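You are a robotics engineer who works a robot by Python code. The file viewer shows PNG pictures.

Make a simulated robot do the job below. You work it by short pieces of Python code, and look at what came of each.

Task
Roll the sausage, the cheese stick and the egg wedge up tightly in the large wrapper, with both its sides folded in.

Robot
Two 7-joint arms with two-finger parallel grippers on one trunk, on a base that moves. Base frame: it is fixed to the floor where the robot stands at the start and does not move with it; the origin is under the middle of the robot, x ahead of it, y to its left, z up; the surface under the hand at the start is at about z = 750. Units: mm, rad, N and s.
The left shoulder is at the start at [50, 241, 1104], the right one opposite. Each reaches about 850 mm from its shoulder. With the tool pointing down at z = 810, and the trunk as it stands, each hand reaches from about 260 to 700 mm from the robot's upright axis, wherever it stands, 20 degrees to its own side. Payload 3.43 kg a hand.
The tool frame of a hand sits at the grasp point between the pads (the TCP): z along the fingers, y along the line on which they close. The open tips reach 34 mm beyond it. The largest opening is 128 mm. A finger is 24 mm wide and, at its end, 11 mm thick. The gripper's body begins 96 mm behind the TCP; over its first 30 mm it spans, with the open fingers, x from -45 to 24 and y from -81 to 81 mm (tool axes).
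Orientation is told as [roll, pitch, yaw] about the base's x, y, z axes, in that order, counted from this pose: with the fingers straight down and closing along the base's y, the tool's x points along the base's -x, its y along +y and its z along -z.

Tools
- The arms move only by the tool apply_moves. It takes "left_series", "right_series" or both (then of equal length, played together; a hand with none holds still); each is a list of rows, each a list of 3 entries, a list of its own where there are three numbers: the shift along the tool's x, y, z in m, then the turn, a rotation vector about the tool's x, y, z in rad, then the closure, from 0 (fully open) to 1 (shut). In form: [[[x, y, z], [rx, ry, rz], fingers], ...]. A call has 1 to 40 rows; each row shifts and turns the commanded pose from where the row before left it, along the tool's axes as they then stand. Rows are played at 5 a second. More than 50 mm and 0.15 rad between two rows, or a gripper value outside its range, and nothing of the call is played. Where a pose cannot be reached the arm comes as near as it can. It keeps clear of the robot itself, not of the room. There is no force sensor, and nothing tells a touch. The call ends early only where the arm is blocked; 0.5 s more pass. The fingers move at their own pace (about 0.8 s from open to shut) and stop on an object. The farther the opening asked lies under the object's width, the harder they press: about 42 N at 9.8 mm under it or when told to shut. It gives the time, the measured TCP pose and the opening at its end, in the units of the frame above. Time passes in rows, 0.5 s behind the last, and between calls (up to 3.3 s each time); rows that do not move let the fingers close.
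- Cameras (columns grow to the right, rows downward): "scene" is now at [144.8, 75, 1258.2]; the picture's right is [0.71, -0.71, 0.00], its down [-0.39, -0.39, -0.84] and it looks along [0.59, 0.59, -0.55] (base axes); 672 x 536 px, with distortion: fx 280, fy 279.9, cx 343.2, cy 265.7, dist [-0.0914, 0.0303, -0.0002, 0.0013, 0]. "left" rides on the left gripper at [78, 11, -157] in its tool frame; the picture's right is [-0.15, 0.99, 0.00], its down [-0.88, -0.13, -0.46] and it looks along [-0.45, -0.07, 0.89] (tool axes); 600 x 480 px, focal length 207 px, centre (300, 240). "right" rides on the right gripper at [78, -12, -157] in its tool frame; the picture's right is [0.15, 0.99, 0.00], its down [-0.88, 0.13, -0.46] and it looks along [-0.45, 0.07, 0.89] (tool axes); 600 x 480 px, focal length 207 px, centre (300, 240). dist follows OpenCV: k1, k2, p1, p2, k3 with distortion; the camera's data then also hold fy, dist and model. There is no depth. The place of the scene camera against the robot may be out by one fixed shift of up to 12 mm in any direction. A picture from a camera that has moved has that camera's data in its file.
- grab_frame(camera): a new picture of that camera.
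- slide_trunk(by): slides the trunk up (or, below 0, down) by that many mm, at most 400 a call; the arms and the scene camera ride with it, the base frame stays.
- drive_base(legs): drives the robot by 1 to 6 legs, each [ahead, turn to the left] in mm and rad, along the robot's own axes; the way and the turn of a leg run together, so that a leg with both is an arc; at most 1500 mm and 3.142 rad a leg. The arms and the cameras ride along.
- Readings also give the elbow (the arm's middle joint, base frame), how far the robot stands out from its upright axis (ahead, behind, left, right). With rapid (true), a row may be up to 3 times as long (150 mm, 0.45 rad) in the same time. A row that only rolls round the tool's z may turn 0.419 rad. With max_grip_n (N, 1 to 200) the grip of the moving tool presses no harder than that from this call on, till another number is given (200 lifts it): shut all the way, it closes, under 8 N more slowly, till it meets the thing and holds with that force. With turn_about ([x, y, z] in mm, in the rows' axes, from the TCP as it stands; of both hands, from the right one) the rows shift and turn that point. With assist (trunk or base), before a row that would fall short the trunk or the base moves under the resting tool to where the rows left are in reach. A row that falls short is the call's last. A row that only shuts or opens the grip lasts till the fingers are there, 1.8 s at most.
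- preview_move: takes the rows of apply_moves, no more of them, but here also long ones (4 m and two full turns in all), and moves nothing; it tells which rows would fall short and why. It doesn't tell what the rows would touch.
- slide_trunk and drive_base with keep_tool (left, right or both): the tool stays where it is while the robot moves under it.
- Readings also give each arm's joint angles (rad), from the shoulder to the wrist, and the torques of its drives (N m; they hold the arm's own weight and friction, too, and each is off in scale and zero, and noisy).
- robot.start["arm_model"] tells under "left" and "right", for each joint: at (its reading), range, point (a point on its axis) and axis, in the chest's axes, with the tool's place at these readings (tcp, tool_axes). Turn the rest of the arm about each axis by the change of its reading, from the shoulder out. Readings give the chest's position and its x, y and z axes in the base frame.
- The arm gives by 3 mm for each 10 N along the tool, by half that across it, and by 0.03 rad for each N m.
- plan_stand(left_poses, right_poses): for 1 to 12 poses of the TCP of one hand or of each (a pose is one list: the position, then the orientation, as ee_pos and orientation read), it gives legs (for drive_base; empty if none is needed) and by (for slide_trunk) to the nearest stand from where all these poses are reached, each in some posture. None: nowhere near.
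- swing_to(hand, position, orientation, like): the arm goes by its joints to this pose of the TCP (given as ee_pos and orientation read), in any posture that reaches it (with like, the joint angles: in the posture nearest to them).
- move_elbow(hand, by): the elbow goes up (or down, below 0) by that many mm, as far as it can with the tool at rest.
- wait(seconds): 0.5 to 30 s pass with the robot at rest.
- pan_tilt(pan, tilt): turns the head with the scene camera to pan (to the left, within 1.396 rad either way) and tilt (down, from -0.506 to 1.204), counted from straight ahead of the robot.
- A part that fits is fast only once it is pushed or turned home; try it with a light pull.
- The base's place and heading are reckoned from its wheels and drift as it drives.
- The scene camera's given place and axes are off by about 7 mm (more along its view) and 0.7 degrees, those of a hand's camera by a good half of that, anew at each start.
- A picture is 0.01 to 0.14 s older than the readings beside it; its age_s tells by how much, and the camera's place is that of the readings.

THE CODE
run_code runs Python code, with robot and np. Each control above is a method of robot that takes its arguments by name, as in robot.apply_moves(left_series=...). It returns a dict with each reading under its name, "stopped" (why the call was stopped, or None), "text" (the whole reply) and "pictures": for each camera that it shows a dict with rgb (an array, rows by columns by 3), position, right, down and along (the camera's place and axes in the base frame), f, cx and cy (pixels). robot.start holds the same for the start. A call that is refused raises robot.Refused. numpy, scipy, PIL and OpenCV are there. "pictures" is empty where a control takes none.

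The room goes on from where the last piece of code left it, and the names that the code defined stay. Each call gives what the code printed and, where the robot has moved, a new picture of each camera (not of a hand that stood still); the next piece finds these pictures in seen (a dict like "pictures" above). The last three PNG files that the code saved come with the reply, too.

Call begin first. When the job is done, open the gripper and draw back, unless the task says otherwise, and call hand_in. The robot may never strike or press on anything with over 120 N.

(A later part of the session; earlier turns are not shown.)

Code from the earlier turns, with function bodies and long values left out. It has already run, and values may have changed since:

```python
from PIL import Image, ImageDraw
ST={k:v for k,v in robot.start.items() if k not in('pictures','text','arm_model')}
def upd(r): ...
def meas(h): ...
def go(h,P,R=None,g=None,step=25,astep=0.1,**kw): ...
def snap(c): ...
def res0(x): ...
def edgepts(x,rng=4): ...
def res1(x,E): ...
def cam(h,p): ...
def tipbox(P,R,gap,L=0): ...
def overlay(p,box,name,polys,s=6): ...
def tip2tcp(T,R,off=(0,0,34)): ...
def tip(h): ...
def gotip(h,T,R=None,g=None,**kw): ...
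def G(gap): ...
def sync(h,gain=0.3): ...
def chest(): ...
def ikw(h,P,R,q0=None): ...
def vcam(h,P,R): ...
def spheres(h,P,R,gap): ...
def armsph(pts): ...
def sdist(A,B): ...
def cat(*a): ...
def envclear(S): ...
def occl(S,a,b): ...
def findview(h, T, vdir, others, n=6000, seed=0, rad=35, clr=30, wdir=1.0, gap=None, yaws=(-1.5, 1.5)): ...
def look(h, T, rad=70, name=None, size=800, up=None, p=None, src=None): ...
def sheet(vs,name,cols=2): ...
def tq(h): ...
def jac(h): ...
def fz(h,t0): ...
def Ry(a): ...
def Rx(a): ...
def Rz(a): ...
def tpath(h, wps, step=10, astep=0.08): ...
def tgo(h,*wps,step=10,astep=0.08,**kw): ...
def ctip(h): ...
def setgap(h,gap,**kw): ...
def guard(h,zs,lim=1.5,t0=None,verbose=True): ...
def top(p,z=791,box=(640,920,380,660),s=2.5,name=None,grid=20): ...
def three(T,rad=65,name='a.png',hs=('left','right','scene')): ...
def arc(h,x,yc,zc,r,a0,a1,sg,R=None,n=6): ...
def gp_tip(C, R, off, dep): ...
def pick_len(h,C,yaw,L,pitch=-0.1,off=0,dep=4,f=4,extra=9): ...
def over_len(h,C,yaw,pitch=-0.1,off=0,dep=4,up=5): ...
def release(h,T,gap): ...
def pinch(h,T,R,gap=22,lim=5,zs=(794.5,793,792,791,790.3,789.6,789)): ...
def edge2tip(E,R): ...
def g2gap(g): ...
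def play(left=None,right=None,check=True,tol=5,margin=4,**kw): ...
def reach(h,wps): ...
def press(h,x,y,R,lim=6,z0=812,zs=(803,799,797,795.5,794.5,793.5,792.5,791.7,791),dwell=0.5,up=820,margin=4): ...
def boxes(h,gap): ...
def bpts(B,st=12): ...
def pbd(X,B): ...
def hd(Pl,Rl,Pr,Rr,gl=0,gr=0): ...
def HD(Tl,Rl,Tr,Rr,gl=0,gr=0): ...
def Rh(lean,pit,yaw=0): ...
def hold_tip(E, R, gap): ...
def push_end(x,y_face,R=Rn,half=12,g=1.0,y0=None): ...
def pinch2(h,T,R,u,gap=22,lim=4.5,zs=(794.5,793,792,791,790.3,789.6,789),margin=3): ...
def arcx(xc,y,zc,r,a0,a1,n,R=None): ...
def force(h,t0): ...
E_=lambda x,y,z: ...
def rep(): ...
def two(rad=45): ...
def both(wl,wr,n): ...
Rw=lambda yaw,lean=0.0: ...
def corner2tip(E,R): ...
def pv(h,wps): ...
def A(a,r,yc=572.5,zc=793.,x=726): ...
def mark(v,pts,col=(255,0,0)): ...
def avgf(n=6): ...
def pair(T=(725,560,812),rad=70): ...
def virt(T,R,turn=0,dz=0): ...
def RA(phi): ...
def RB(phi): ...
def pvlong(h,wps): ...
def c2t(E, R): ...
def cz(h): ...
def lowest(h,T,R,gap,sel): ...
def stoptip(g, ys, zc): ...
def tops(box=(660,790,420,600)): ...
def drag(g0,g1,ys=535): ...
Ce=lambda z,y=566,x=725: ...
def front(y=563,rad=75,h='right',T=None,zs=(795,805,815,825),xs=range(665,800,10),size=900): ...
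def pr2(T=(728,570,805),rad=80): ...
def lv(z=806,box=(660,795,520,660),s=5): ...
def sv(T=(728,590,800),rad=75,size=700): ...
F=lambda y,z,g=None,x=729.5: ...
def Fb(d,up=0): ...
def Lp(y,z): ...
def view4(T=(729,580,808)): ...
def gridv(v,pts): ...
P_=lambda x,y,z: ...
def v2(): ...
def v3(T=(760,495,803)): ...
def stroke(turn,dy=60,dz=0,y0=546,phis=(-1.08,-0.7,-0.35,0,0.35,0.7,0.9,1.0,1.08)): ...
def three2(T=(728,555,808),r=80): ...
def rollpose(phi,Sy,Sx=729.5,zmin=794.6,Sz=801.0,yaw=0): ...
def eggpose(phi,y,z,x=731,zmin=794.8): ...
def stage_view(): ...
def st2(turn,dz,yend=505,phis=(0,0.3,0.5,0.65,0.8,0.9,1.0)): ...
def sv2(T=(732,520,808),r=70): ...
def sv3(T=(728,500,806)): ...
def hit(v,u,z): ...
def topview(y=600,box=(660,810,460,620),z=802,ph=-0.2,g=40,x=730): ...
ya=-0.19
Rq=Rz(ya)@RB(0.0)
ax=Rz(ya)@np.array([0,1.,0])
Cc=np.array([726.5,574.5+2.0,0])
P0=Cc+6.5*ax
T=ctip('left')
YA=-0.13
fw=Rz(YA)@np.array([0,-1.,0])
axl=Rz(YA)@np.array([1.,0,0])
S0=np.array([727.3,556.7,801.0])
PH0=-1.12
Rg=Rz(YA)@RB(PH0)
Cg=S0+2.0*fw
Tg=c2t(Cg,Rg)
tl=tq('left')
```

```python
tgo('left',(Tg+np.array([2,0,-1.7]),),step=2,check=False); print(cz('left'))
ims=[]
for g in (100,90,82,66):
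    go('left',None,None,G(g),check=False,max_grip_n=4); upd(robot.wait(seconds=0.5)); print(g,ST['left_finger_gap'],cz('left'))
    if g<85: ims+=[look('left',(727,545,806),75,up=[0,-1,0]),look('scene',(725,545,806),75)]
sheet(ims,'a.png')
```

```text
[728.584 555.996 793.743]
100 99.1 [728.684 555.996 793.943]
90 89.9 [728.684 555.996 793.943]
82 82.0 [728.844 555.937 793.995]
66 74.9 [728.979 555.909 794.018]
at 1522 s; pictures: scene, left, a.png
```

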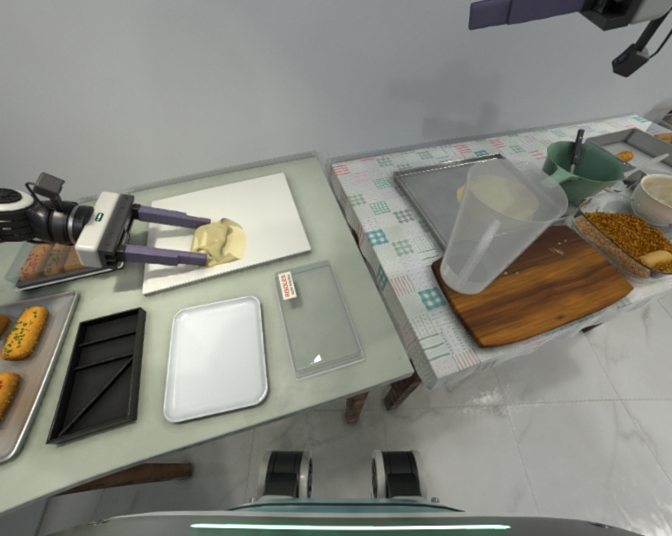

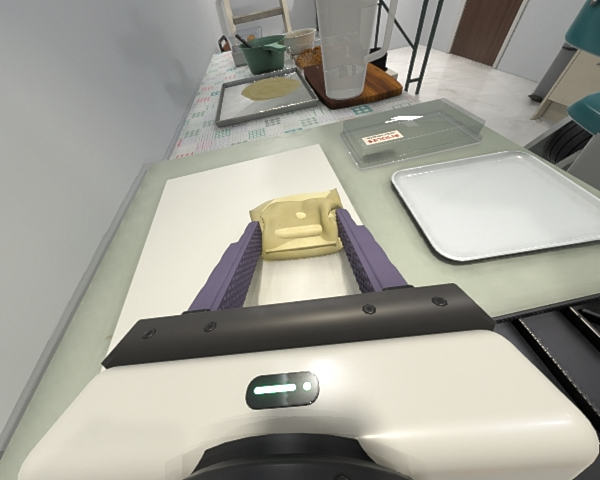

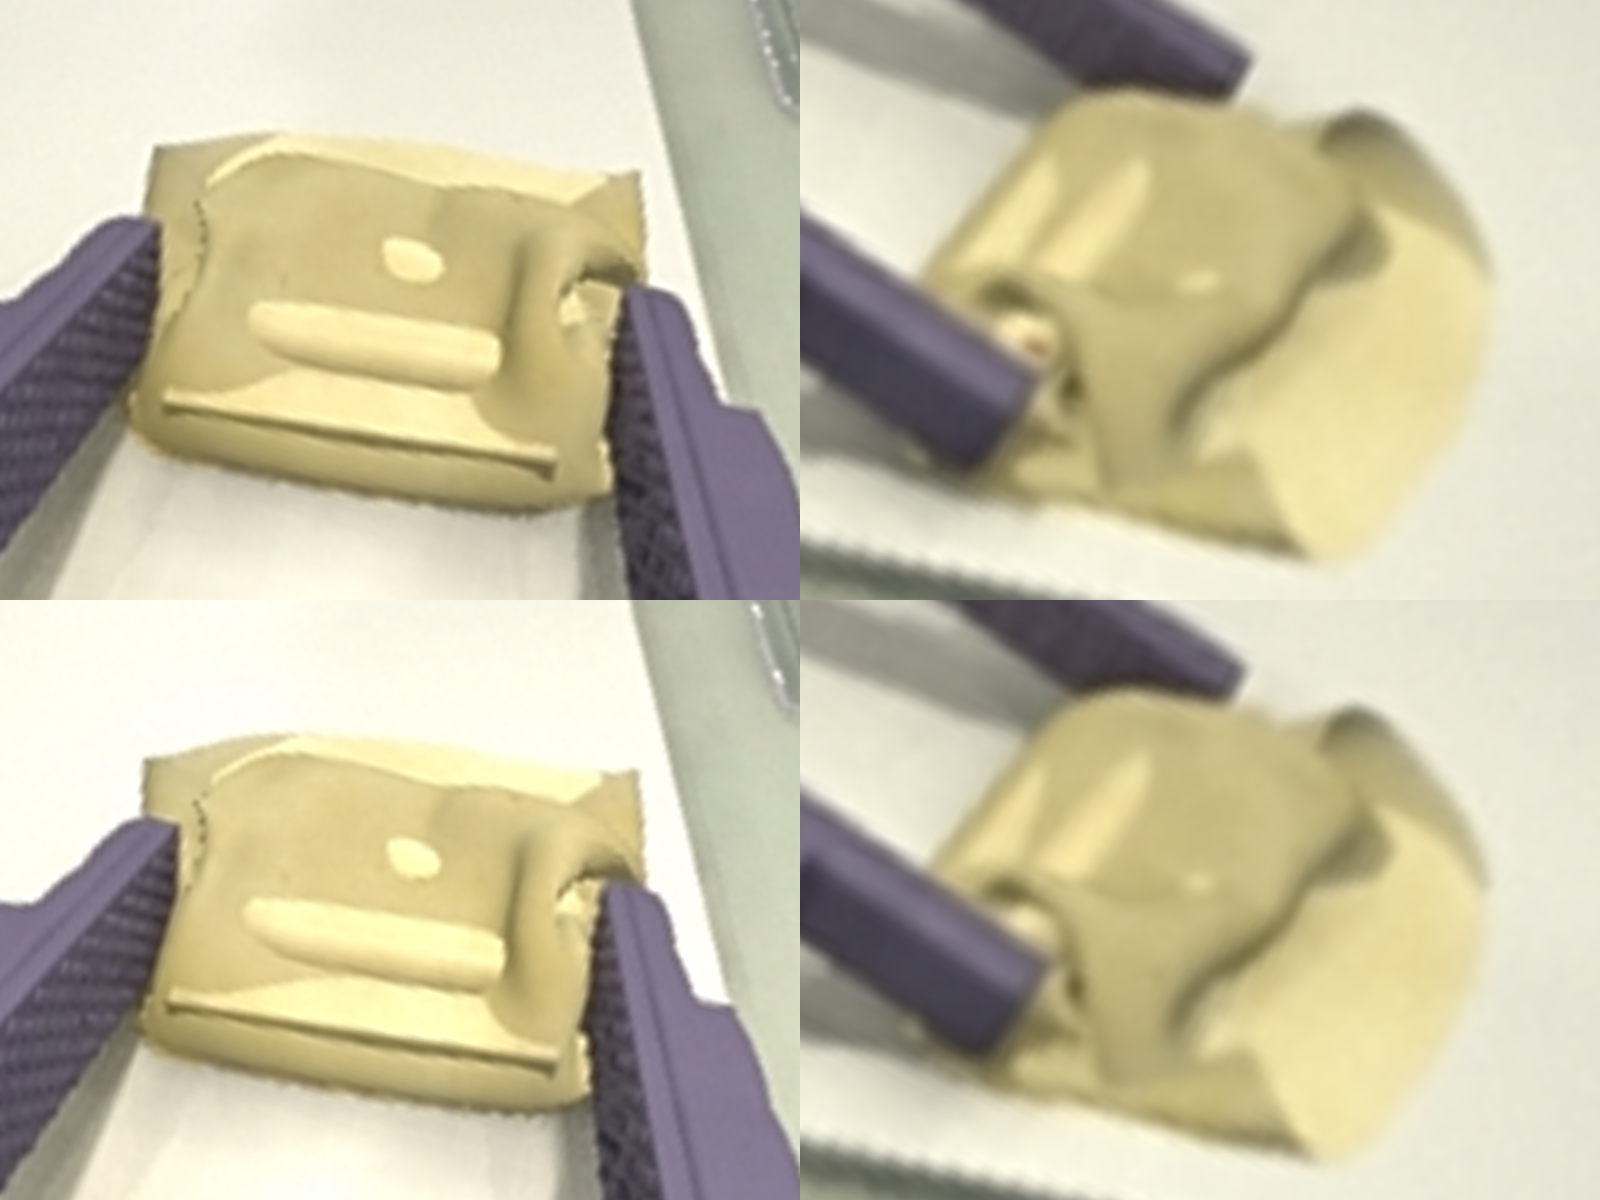

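```python
S0=np.array([728.9,557.0,801.0]); SL=meas('left')[1].T@(S0-tip('left')); print(SL)
def sp(phi,u,z,zmin=795.0,dx=0):
    R=Rz(YA)@RB(phi); S=S0+u*fw+dx*axl; S[2]=z; T=S-R@SL
    low=T[2]-12*abs(R[2,0]); T[2]+=max(0,zmin-low); return (T,R)
print(pvlong('left',[sp(-0.8,1,806),sp(-0.45,5,812),sp(-0.1,14,820),sp(0.25,27,824),sp(0.6,42,821),sp(0.9,55,814),sp(1.0,60,813)]))
def sview(u=20):
    T=S0+u*fw; T[2]=808
    ph=np.arcsin(np.clip(meas('left')[1][1,2],-1,1))
    sheet([look('left',T,70,up=[0,0,1] if ph>0.2 else list(fw)),look('scene',T,70)],'a.png')
    S=tip('left')+meas('left')[1]@SL; print('S',S,'u',round((S-S0)@fw,1),cz('left'),ST['left_finger_gap'],round(ph,2))
tgo('left',sp(-0.8,1,806),sp(-0.45,5,812),step=2,astep=0.05,max_grip_n=5)
sview()
```

```text
[-6.13   0.202 -3.93 ]
every row is in reach
S [727.607 552.543 812.958] u 4.6 [728.278 555.981 806.82 ] 74.9 -0.46
at 1525 s; pictures: scene, left, a.png
```

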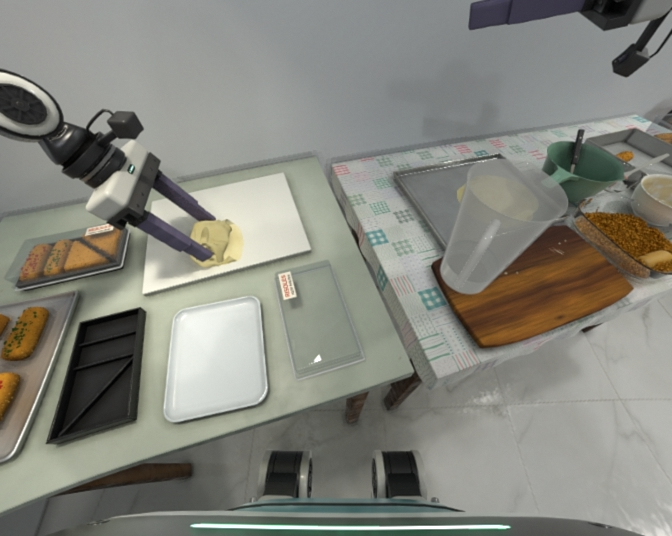

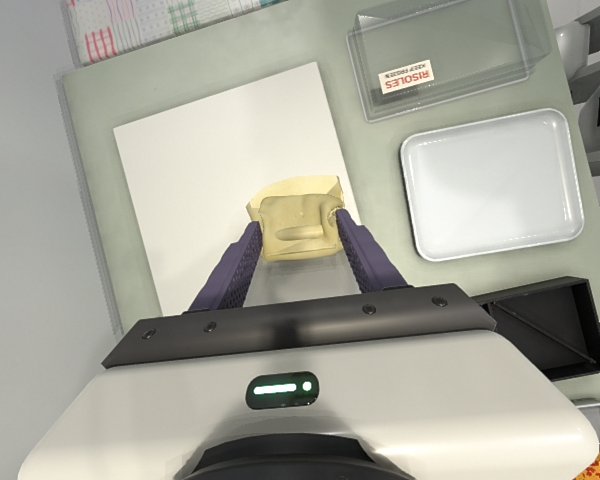

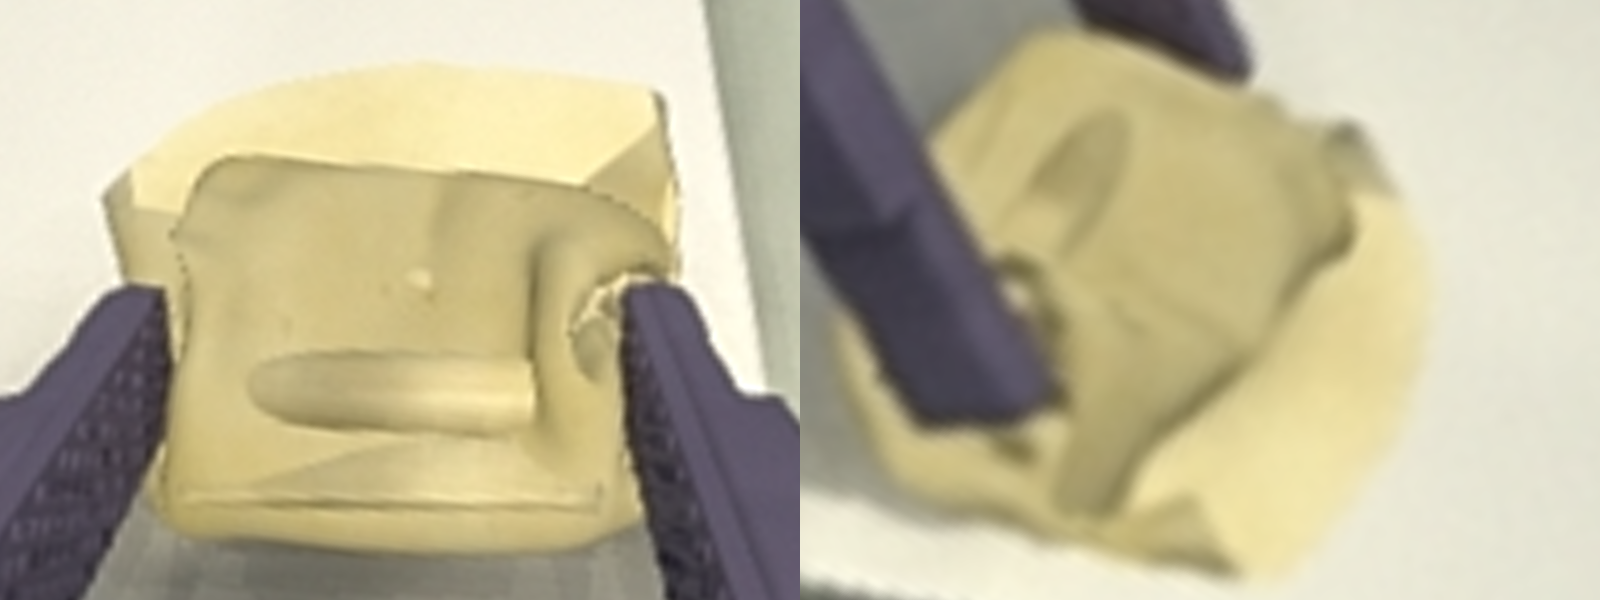

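```python
tgo('left',sp(-0.1,13,819),sp(0.15,22,822),step=2,astep=0.05)
sview(28)
```

```text
S [725.997 537.622 824.949] u 19.6 [723.977 520.315 818.58 ] 74.4 0.14
at 1528 s; pictures: scene, left, a.png
```

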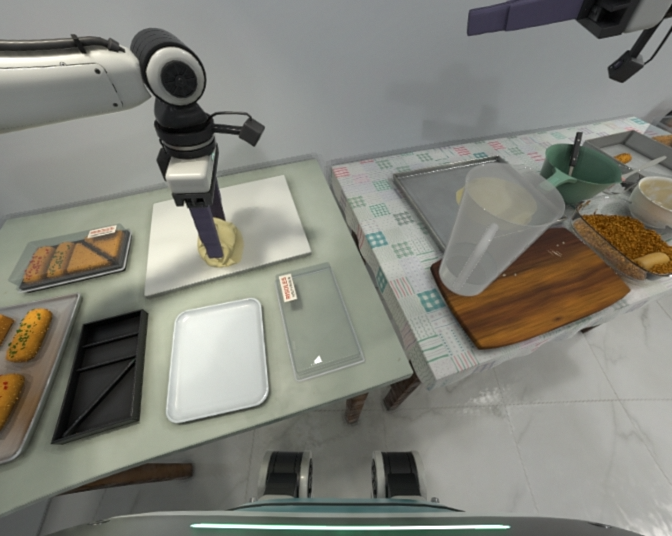

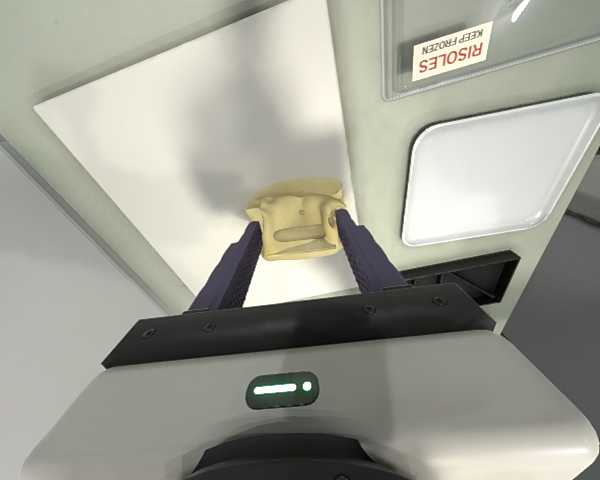

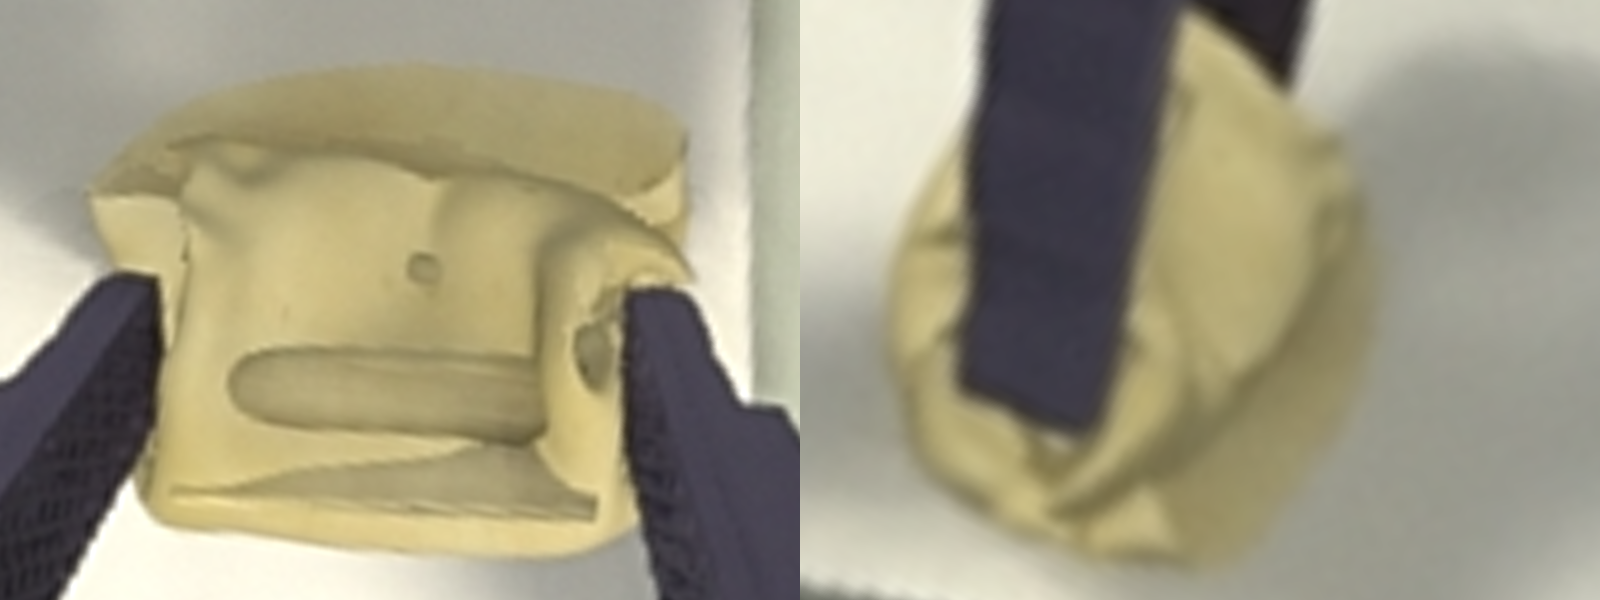

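```python
pl=cam('left',snap('left')); print(pl['position']); top(pl,793,(660,810,440,600),5,None,10).save('b.png')
tgo('left',sp(0.35,29,821),sp(0.55,37,819),step=2,astep=0.05)
sview(38)
pl=cam('left',snap('left')); print(pl['position']); top(pl,793,(660,810,440,600),5,None,10).save('c.png')
```

```text
[ 699.791  426.552 1002.134]
S [724.867 522.544 821.357] u 34.7 [723.289 509.042 808.733] 74.4 0.53
[691.658 350.428 941.382]
at 1530 s; pictures: scene, left, b.png, a.png, c.png
```

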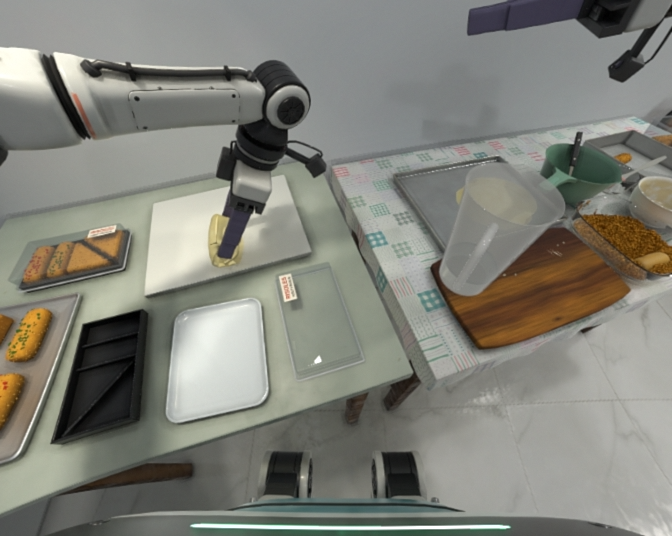

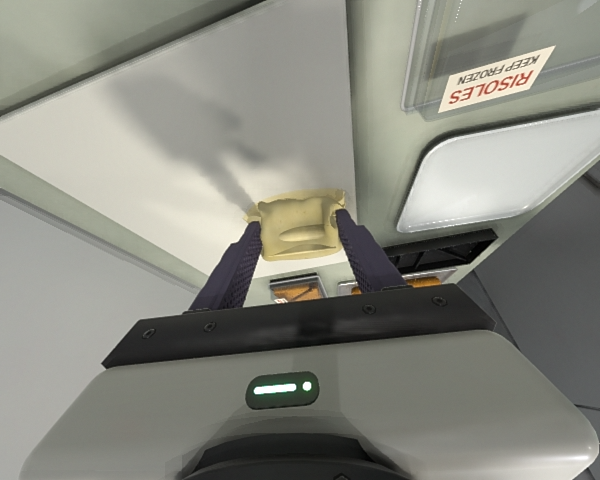

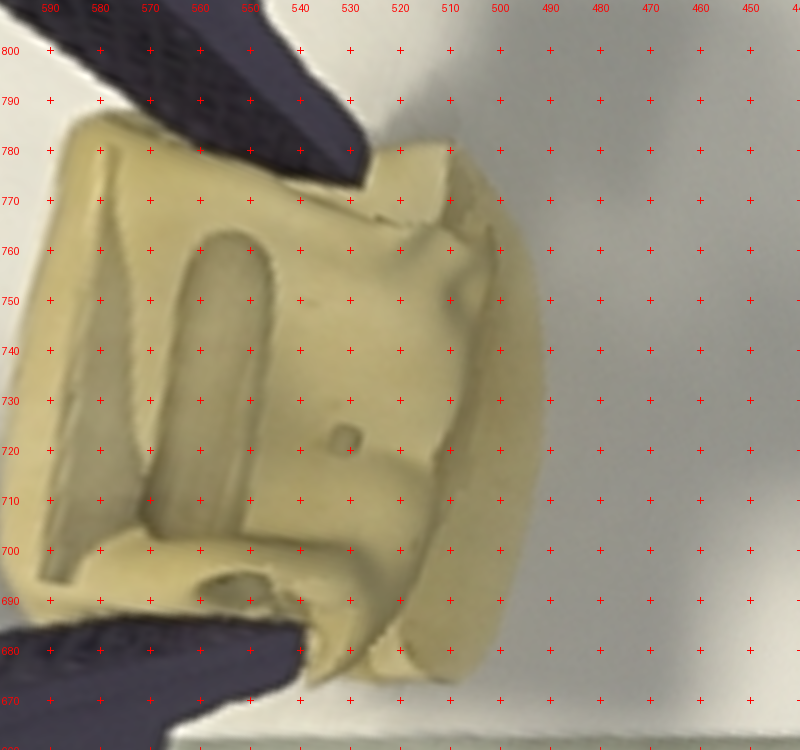

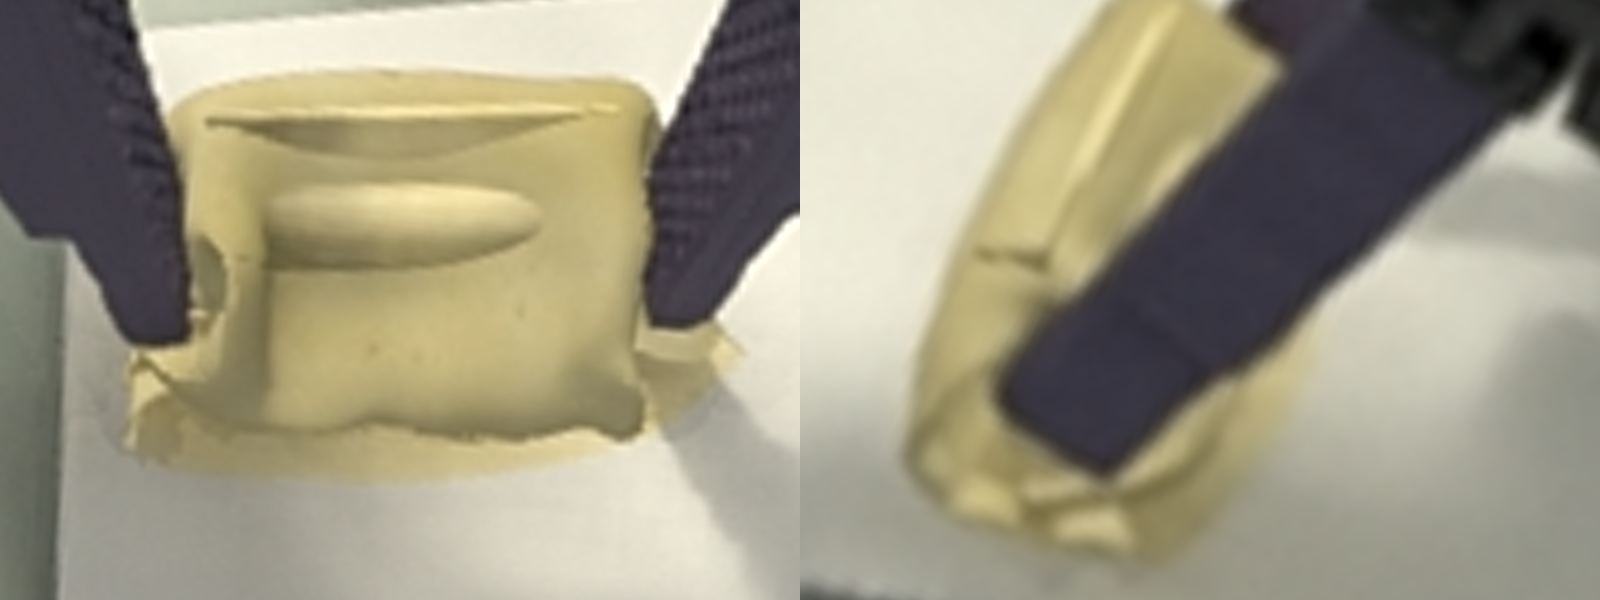

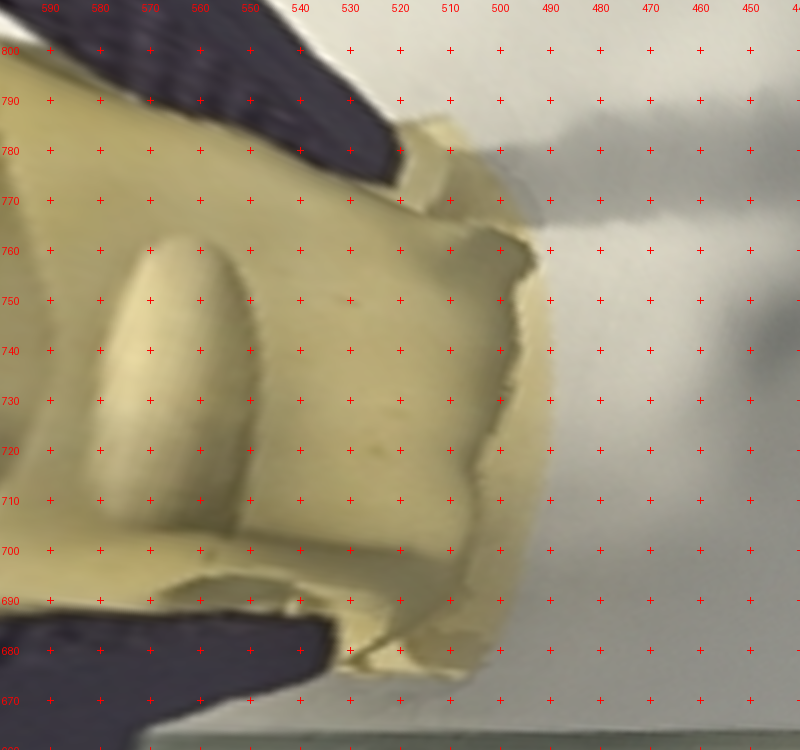

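```python
tgo('left',sp(0.75,45,816),sp(0.98,52,812.5),step=2,astep=0.05)
sview(48)
pl=cam('left',snap('left')); print(pl['position']); top(pl,793,(660,810,440,600),5,None,10).save('c.png')
print(lowest('left',tip('left'),meas('left')[1],74,lambda X:X[:,1]<400),ST['left_joint angles'])
```

```text
S [721.053 505.873 814.66 ] u 51.7 [720.364 498.776 797.533] 74.4 0.95
[682.982 303.276 852.883]
[656.025 298.891 819.31 ] [1.546, -0.129, -2.142, 0.798, 1.51, -2.009, 2.621]
at 1533 s; pictures: scene, left, a.png, c.png
```

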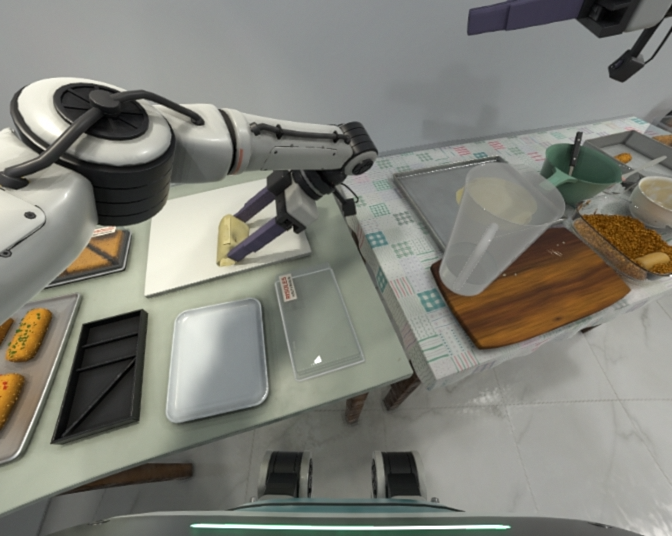

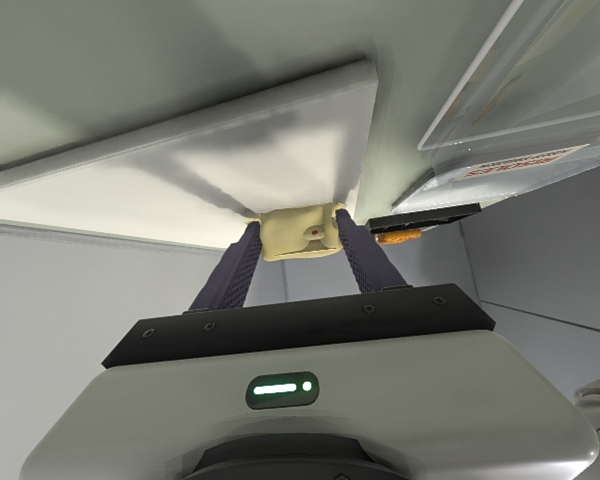

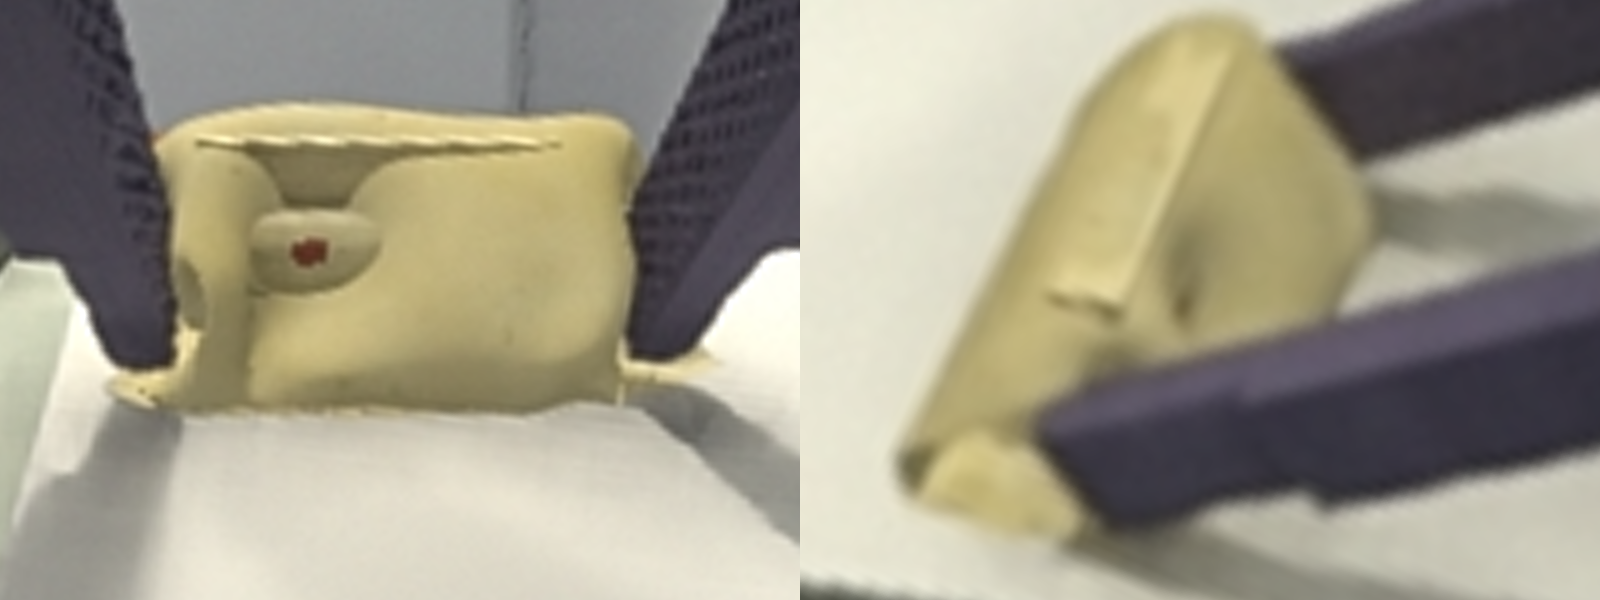

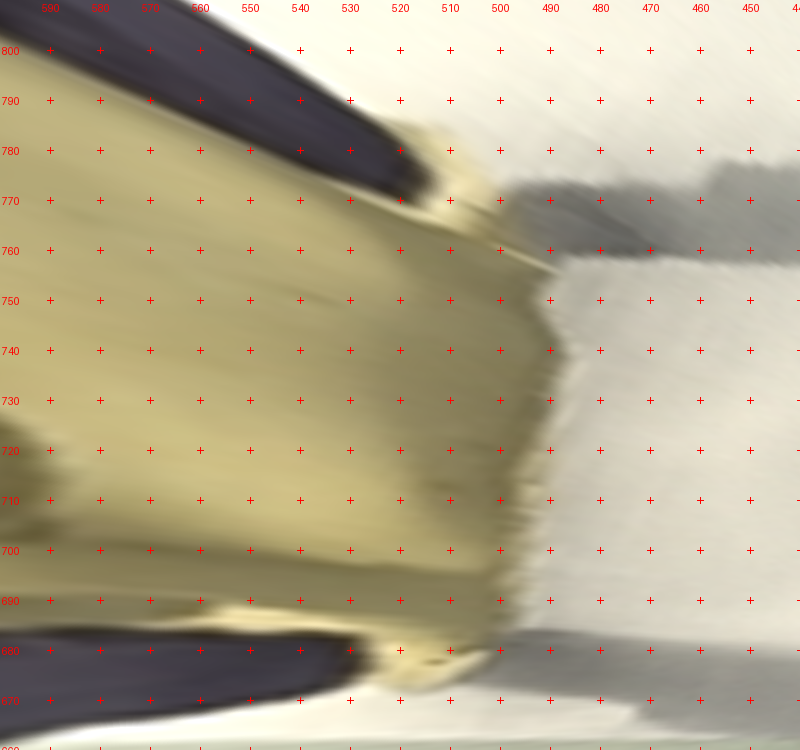

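```python
tgo('left',sp(0.99,55,811.5,zmin=794),step=2,astep=0.05); print(cz('left'))
T=S0+50*fw; T[2]=806; ims=[]
go('left',None,None,G(80),check=False,max_grip_n=200); print(ST['left_finger_gap'])
ims+=[look('left',T,70),look('scene',T,70)]
Tc=ctip('left')
tgo('left',(Tc+np.array([0,0,3]),None,G(86)),(Tc+np.array([0,0,7]),None,G(96)),(Tc+np.array([0,0,10]),None,G(108)),step=2,check=False)
ims+=[look('left',T,70),look('scene',T,70)]
sheet(ims,'a.png')
```

```text
OFF left [-0.376  2.524  4.326] 0.021
[720.816 497.762 798.082]
OFF left [-0.376  2.524  4.526] 0.021
79.3
at 1536 s; pictures: scene, left, a.png
```

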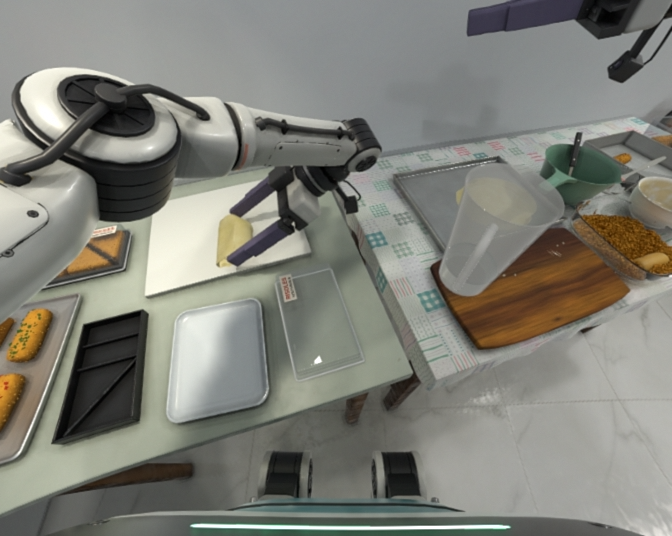

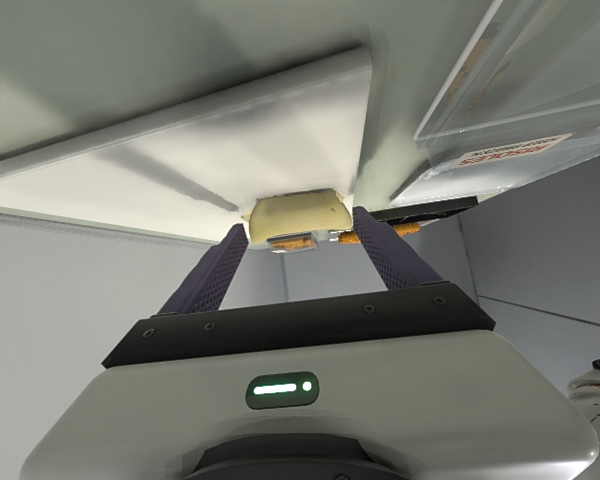

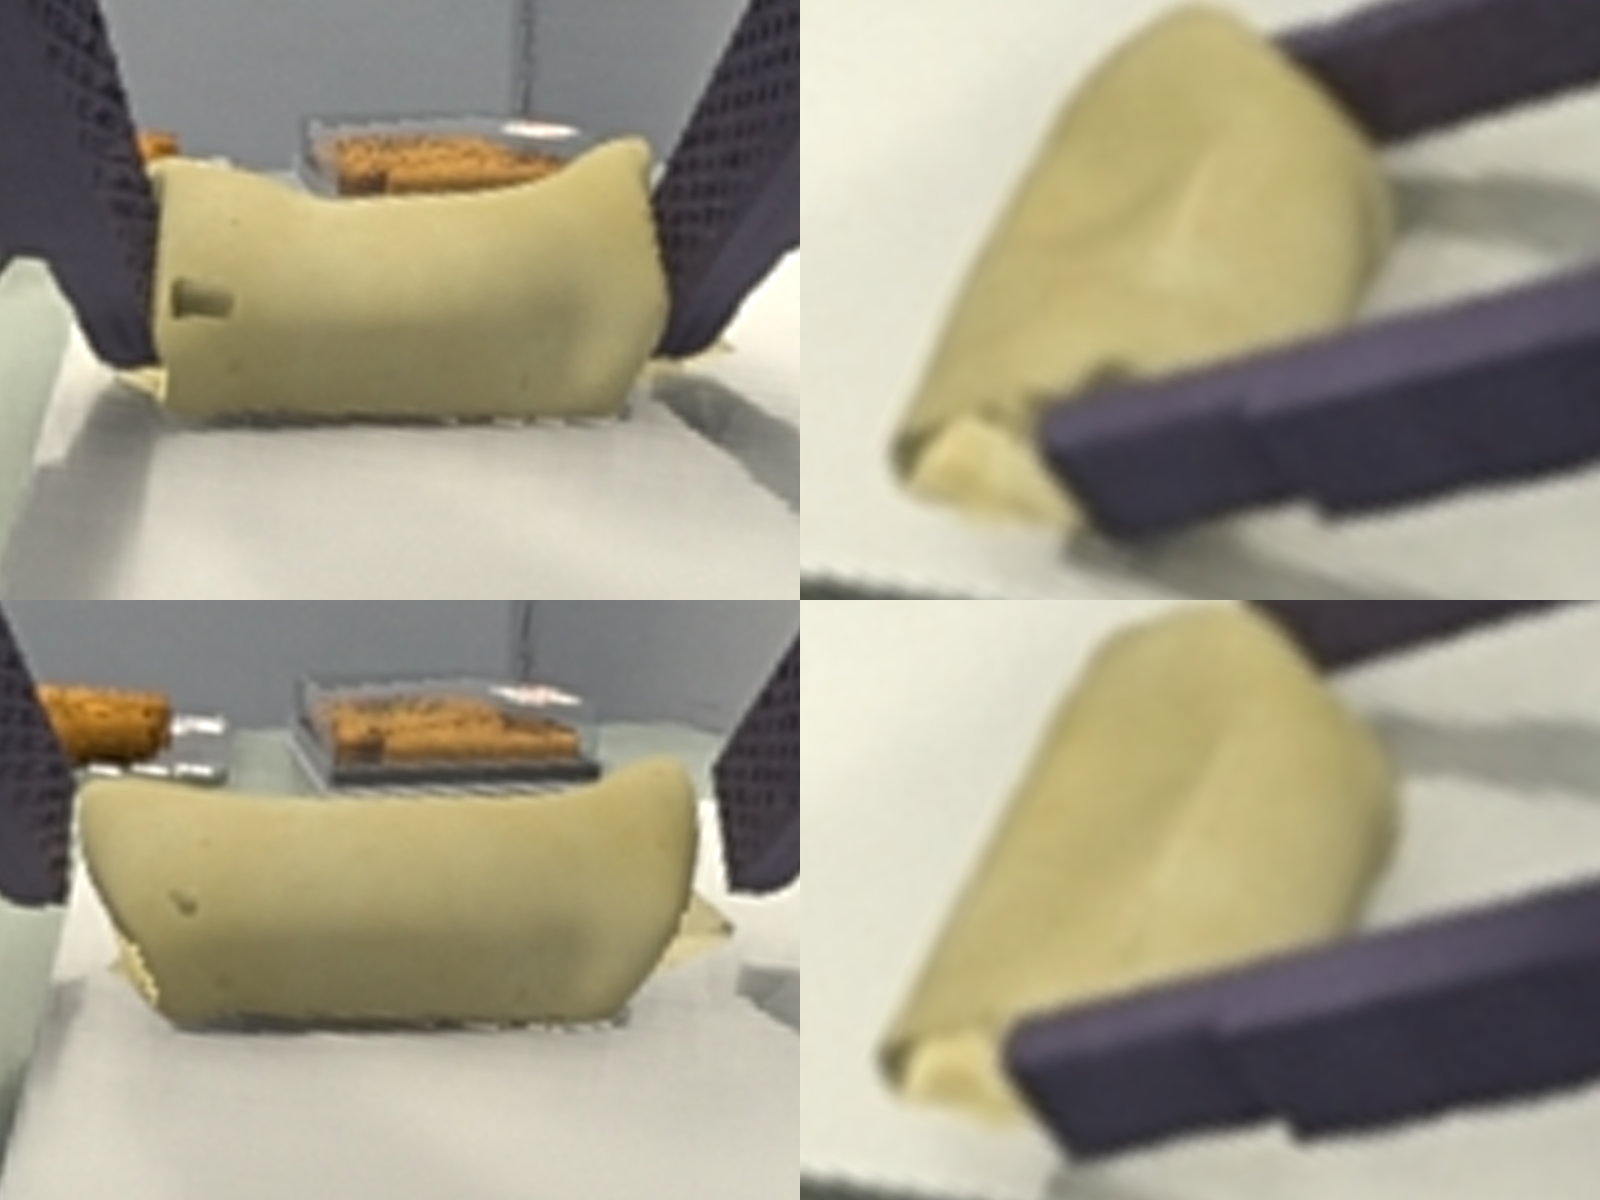

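```python
Tc=ctip('left')
tgo('left',(Tc+np.array([0,0,35]),Rz(YA)@RB(0.8)),step=5,astep=0.06)
T=np.array([722,505,806.])
v0=look('left',T,70)
tgo('left',([725,545,855],Rz(YA)@RB(0.2)),([725,550,852],RB(-0.2)),step=10,astep=0.08)
pl=cam('left',snap('left')); print(pl['position']); top(pl,805,(660,810,430,590),5.5,None,10).save('b.png')
v1=look('left',T,70,up=[0,-1,0]); vs=look('scene',T,70)
tgo('left',([725,580,840],RB(-1.0)),step=10,astep=0.08)
v2_=look('left',T,70)
sheet([v0,v1,vs,v2_],'a.png')
```

```text
OFF left [0.901 1.723 4.893] 0.017
[ 713.138  512.78  1062.567]
at 1543 s; pictures: scene, left, b.png, a.png
```

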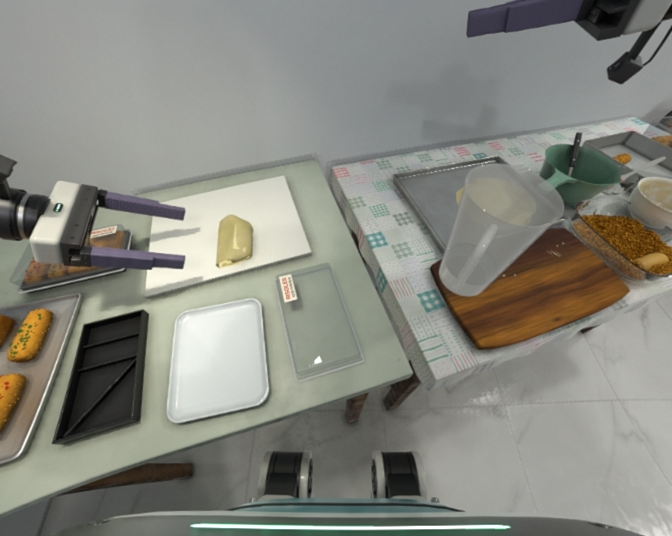

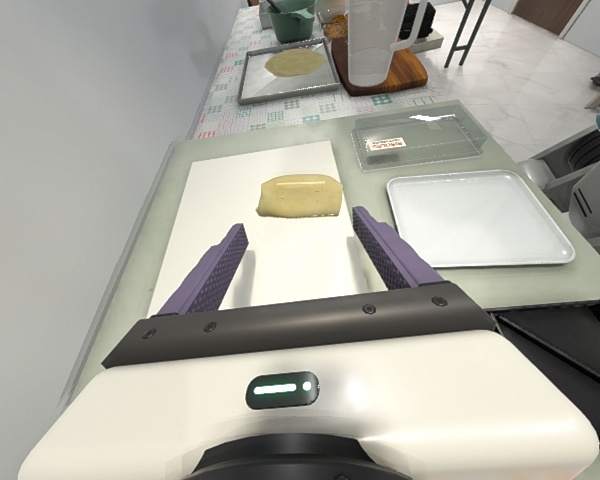

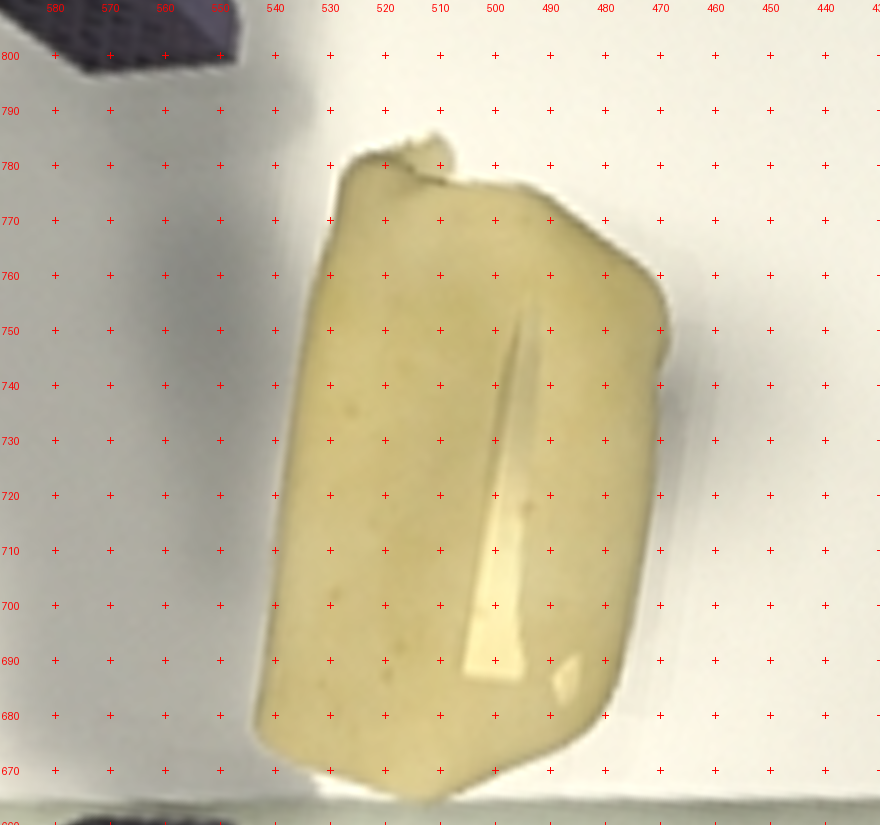

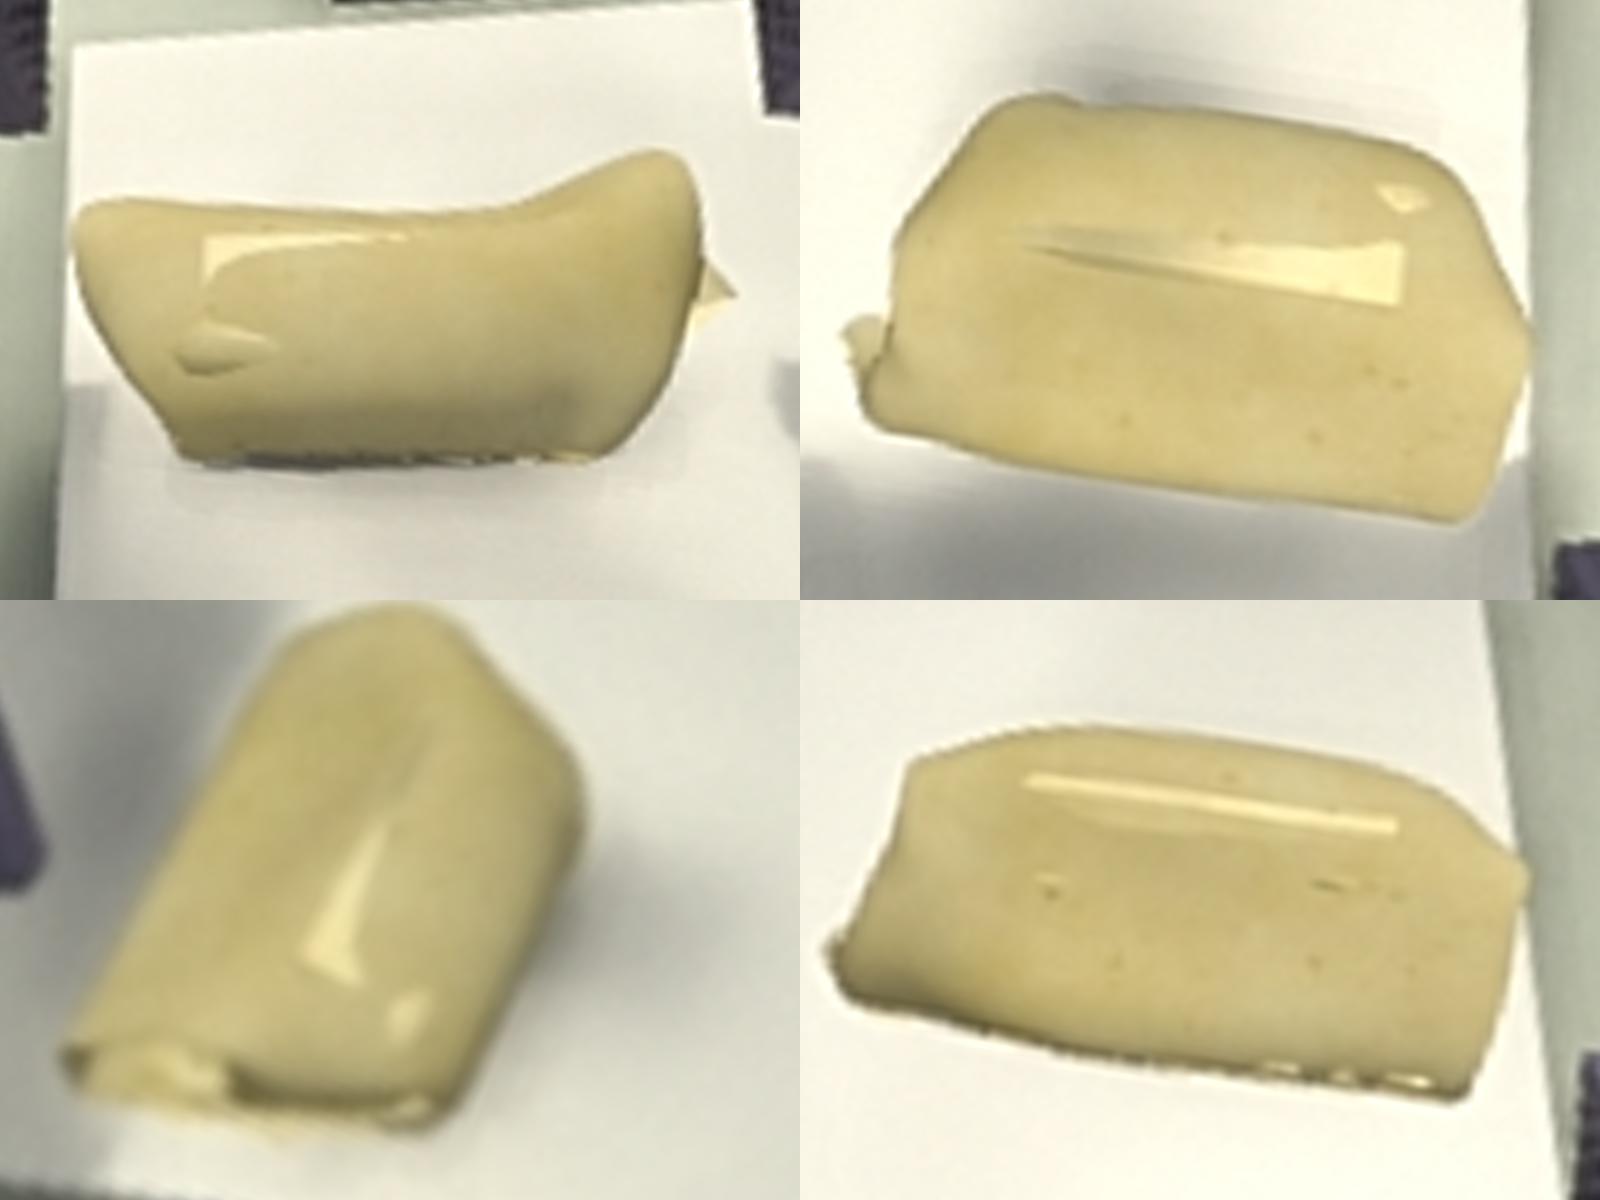

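```python
def ray(v,u):
    d=v['along']+(u[0]-v['cx'])/v['f']*v['right']+(u[1]-v['cy'])/v['f']*v['down']; return v['position'],d/np.linalg.norm(d)
def tri(obs):
    A=np.zeros((3,3)); b=np.zeros(3)
    for v,u in obs:
        o,d=ray(v,u); M=np.eye(3)-np.outer(d,d); A+=M; b+=M@o
    X=np.linalg.solve(A,b); return np.round(X,1),[round(float(np.linalg.norm(np.cross(X-ray(v,u)[0],ray(v,u)[1]))),1) for v,u in obs]
print('cheese rear corner',tri([(v0,(205,238)),(v1,(600,303)),(v2_,(595,228))]))
print('cheese front corner',tri([(v0,(205,280)),(v1,(603,245))]))
print('sausage patch',tri([(v0,(215,348)),(v1,(603,200))]))
print('near tip',tri([(v0,(78,225)),(v1,(730,345)),(v2_,(728,280))]))
print('far hump',tri([(v0,(660,155)),(v1,(105,240)),(v2_,(112,165))]))
print(v0['position'],v1['position'],v2_['position'])
print('front foot',hit(v0,(400,462),792.5),'rear foot',hit(v2_,(380,460),792.5))
```

```text
cheese rear corner (array([689.2, 504.9, 823.1]), [0.8, 1.2, 1.0])
cheese front corner (array([688.2, 496.3, 819.4]), [0.3, 0.3])
sausage patch (array([688. , 488.1, 811.9]), [0.9, 0.9])
near tip (array([668.1, 513.2, 822. ]), [0.6, 0.6, 0.4])
far hump (array([767.7, 498.8, 832.2]), [3.0, 2.6, 2.9])
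[684.95  311.221 933.779] [ 713.138  512.78  1062.567] [ 714.674  704.675 1016.351]
front foot [716.8 477.7 792.5] rear foot [724.5 529.9 792.5]
at 1543 s; pictures: none, as the robot has not moved
```

```python
Rq=Rz(YA)@RB(0.0); bk=-fw
def Pf(yr,z,x=721.5):  # rear face of the fingertips at yr
    p=np.array([x,yr,z])+12*fw; return (p,Rq)
tgo('left',([725,560,860],Rz(YA)@RB(-0.4),G(24)),(*Pf(484,850),G(24)),step=12,astep=0.08,max_grip_n=200)
tgo('left',Pf(484,825),Pf(485,817),Pf(490,815.5),step=2.5); print(tip('left'))
ims=[look('left',(722,500,806),70,up=list(fw)),look('scene',(722,500,806),70)]
print(guard('left',(814,812.5,811.3,810.3,809.4,808.6,807.8),lim=1.6))
ims+=[look('left',(722,500,806),70,up=list(fw)),look('scene',(722,500,806),70)]
sheet(ims,'a.png')
```

```text
OFF left [-0.644  2.399  4.6  ] 0.02
[720.191 479.271 820.106]
guard [(814.0, 816.6, 0.1), (812.5, 815.7, -0.1), (811.3, 815.0, 0.2), (810.3, 813.1, 0.4), (809.4, 812.3, 0.2), (808.6, 812.1, -0.3), (807.8, 812.1, 0.5)]
(807.8, np.float64(812.1), 0.5)
at 1555 s; pictures: scene, left, a.png
```

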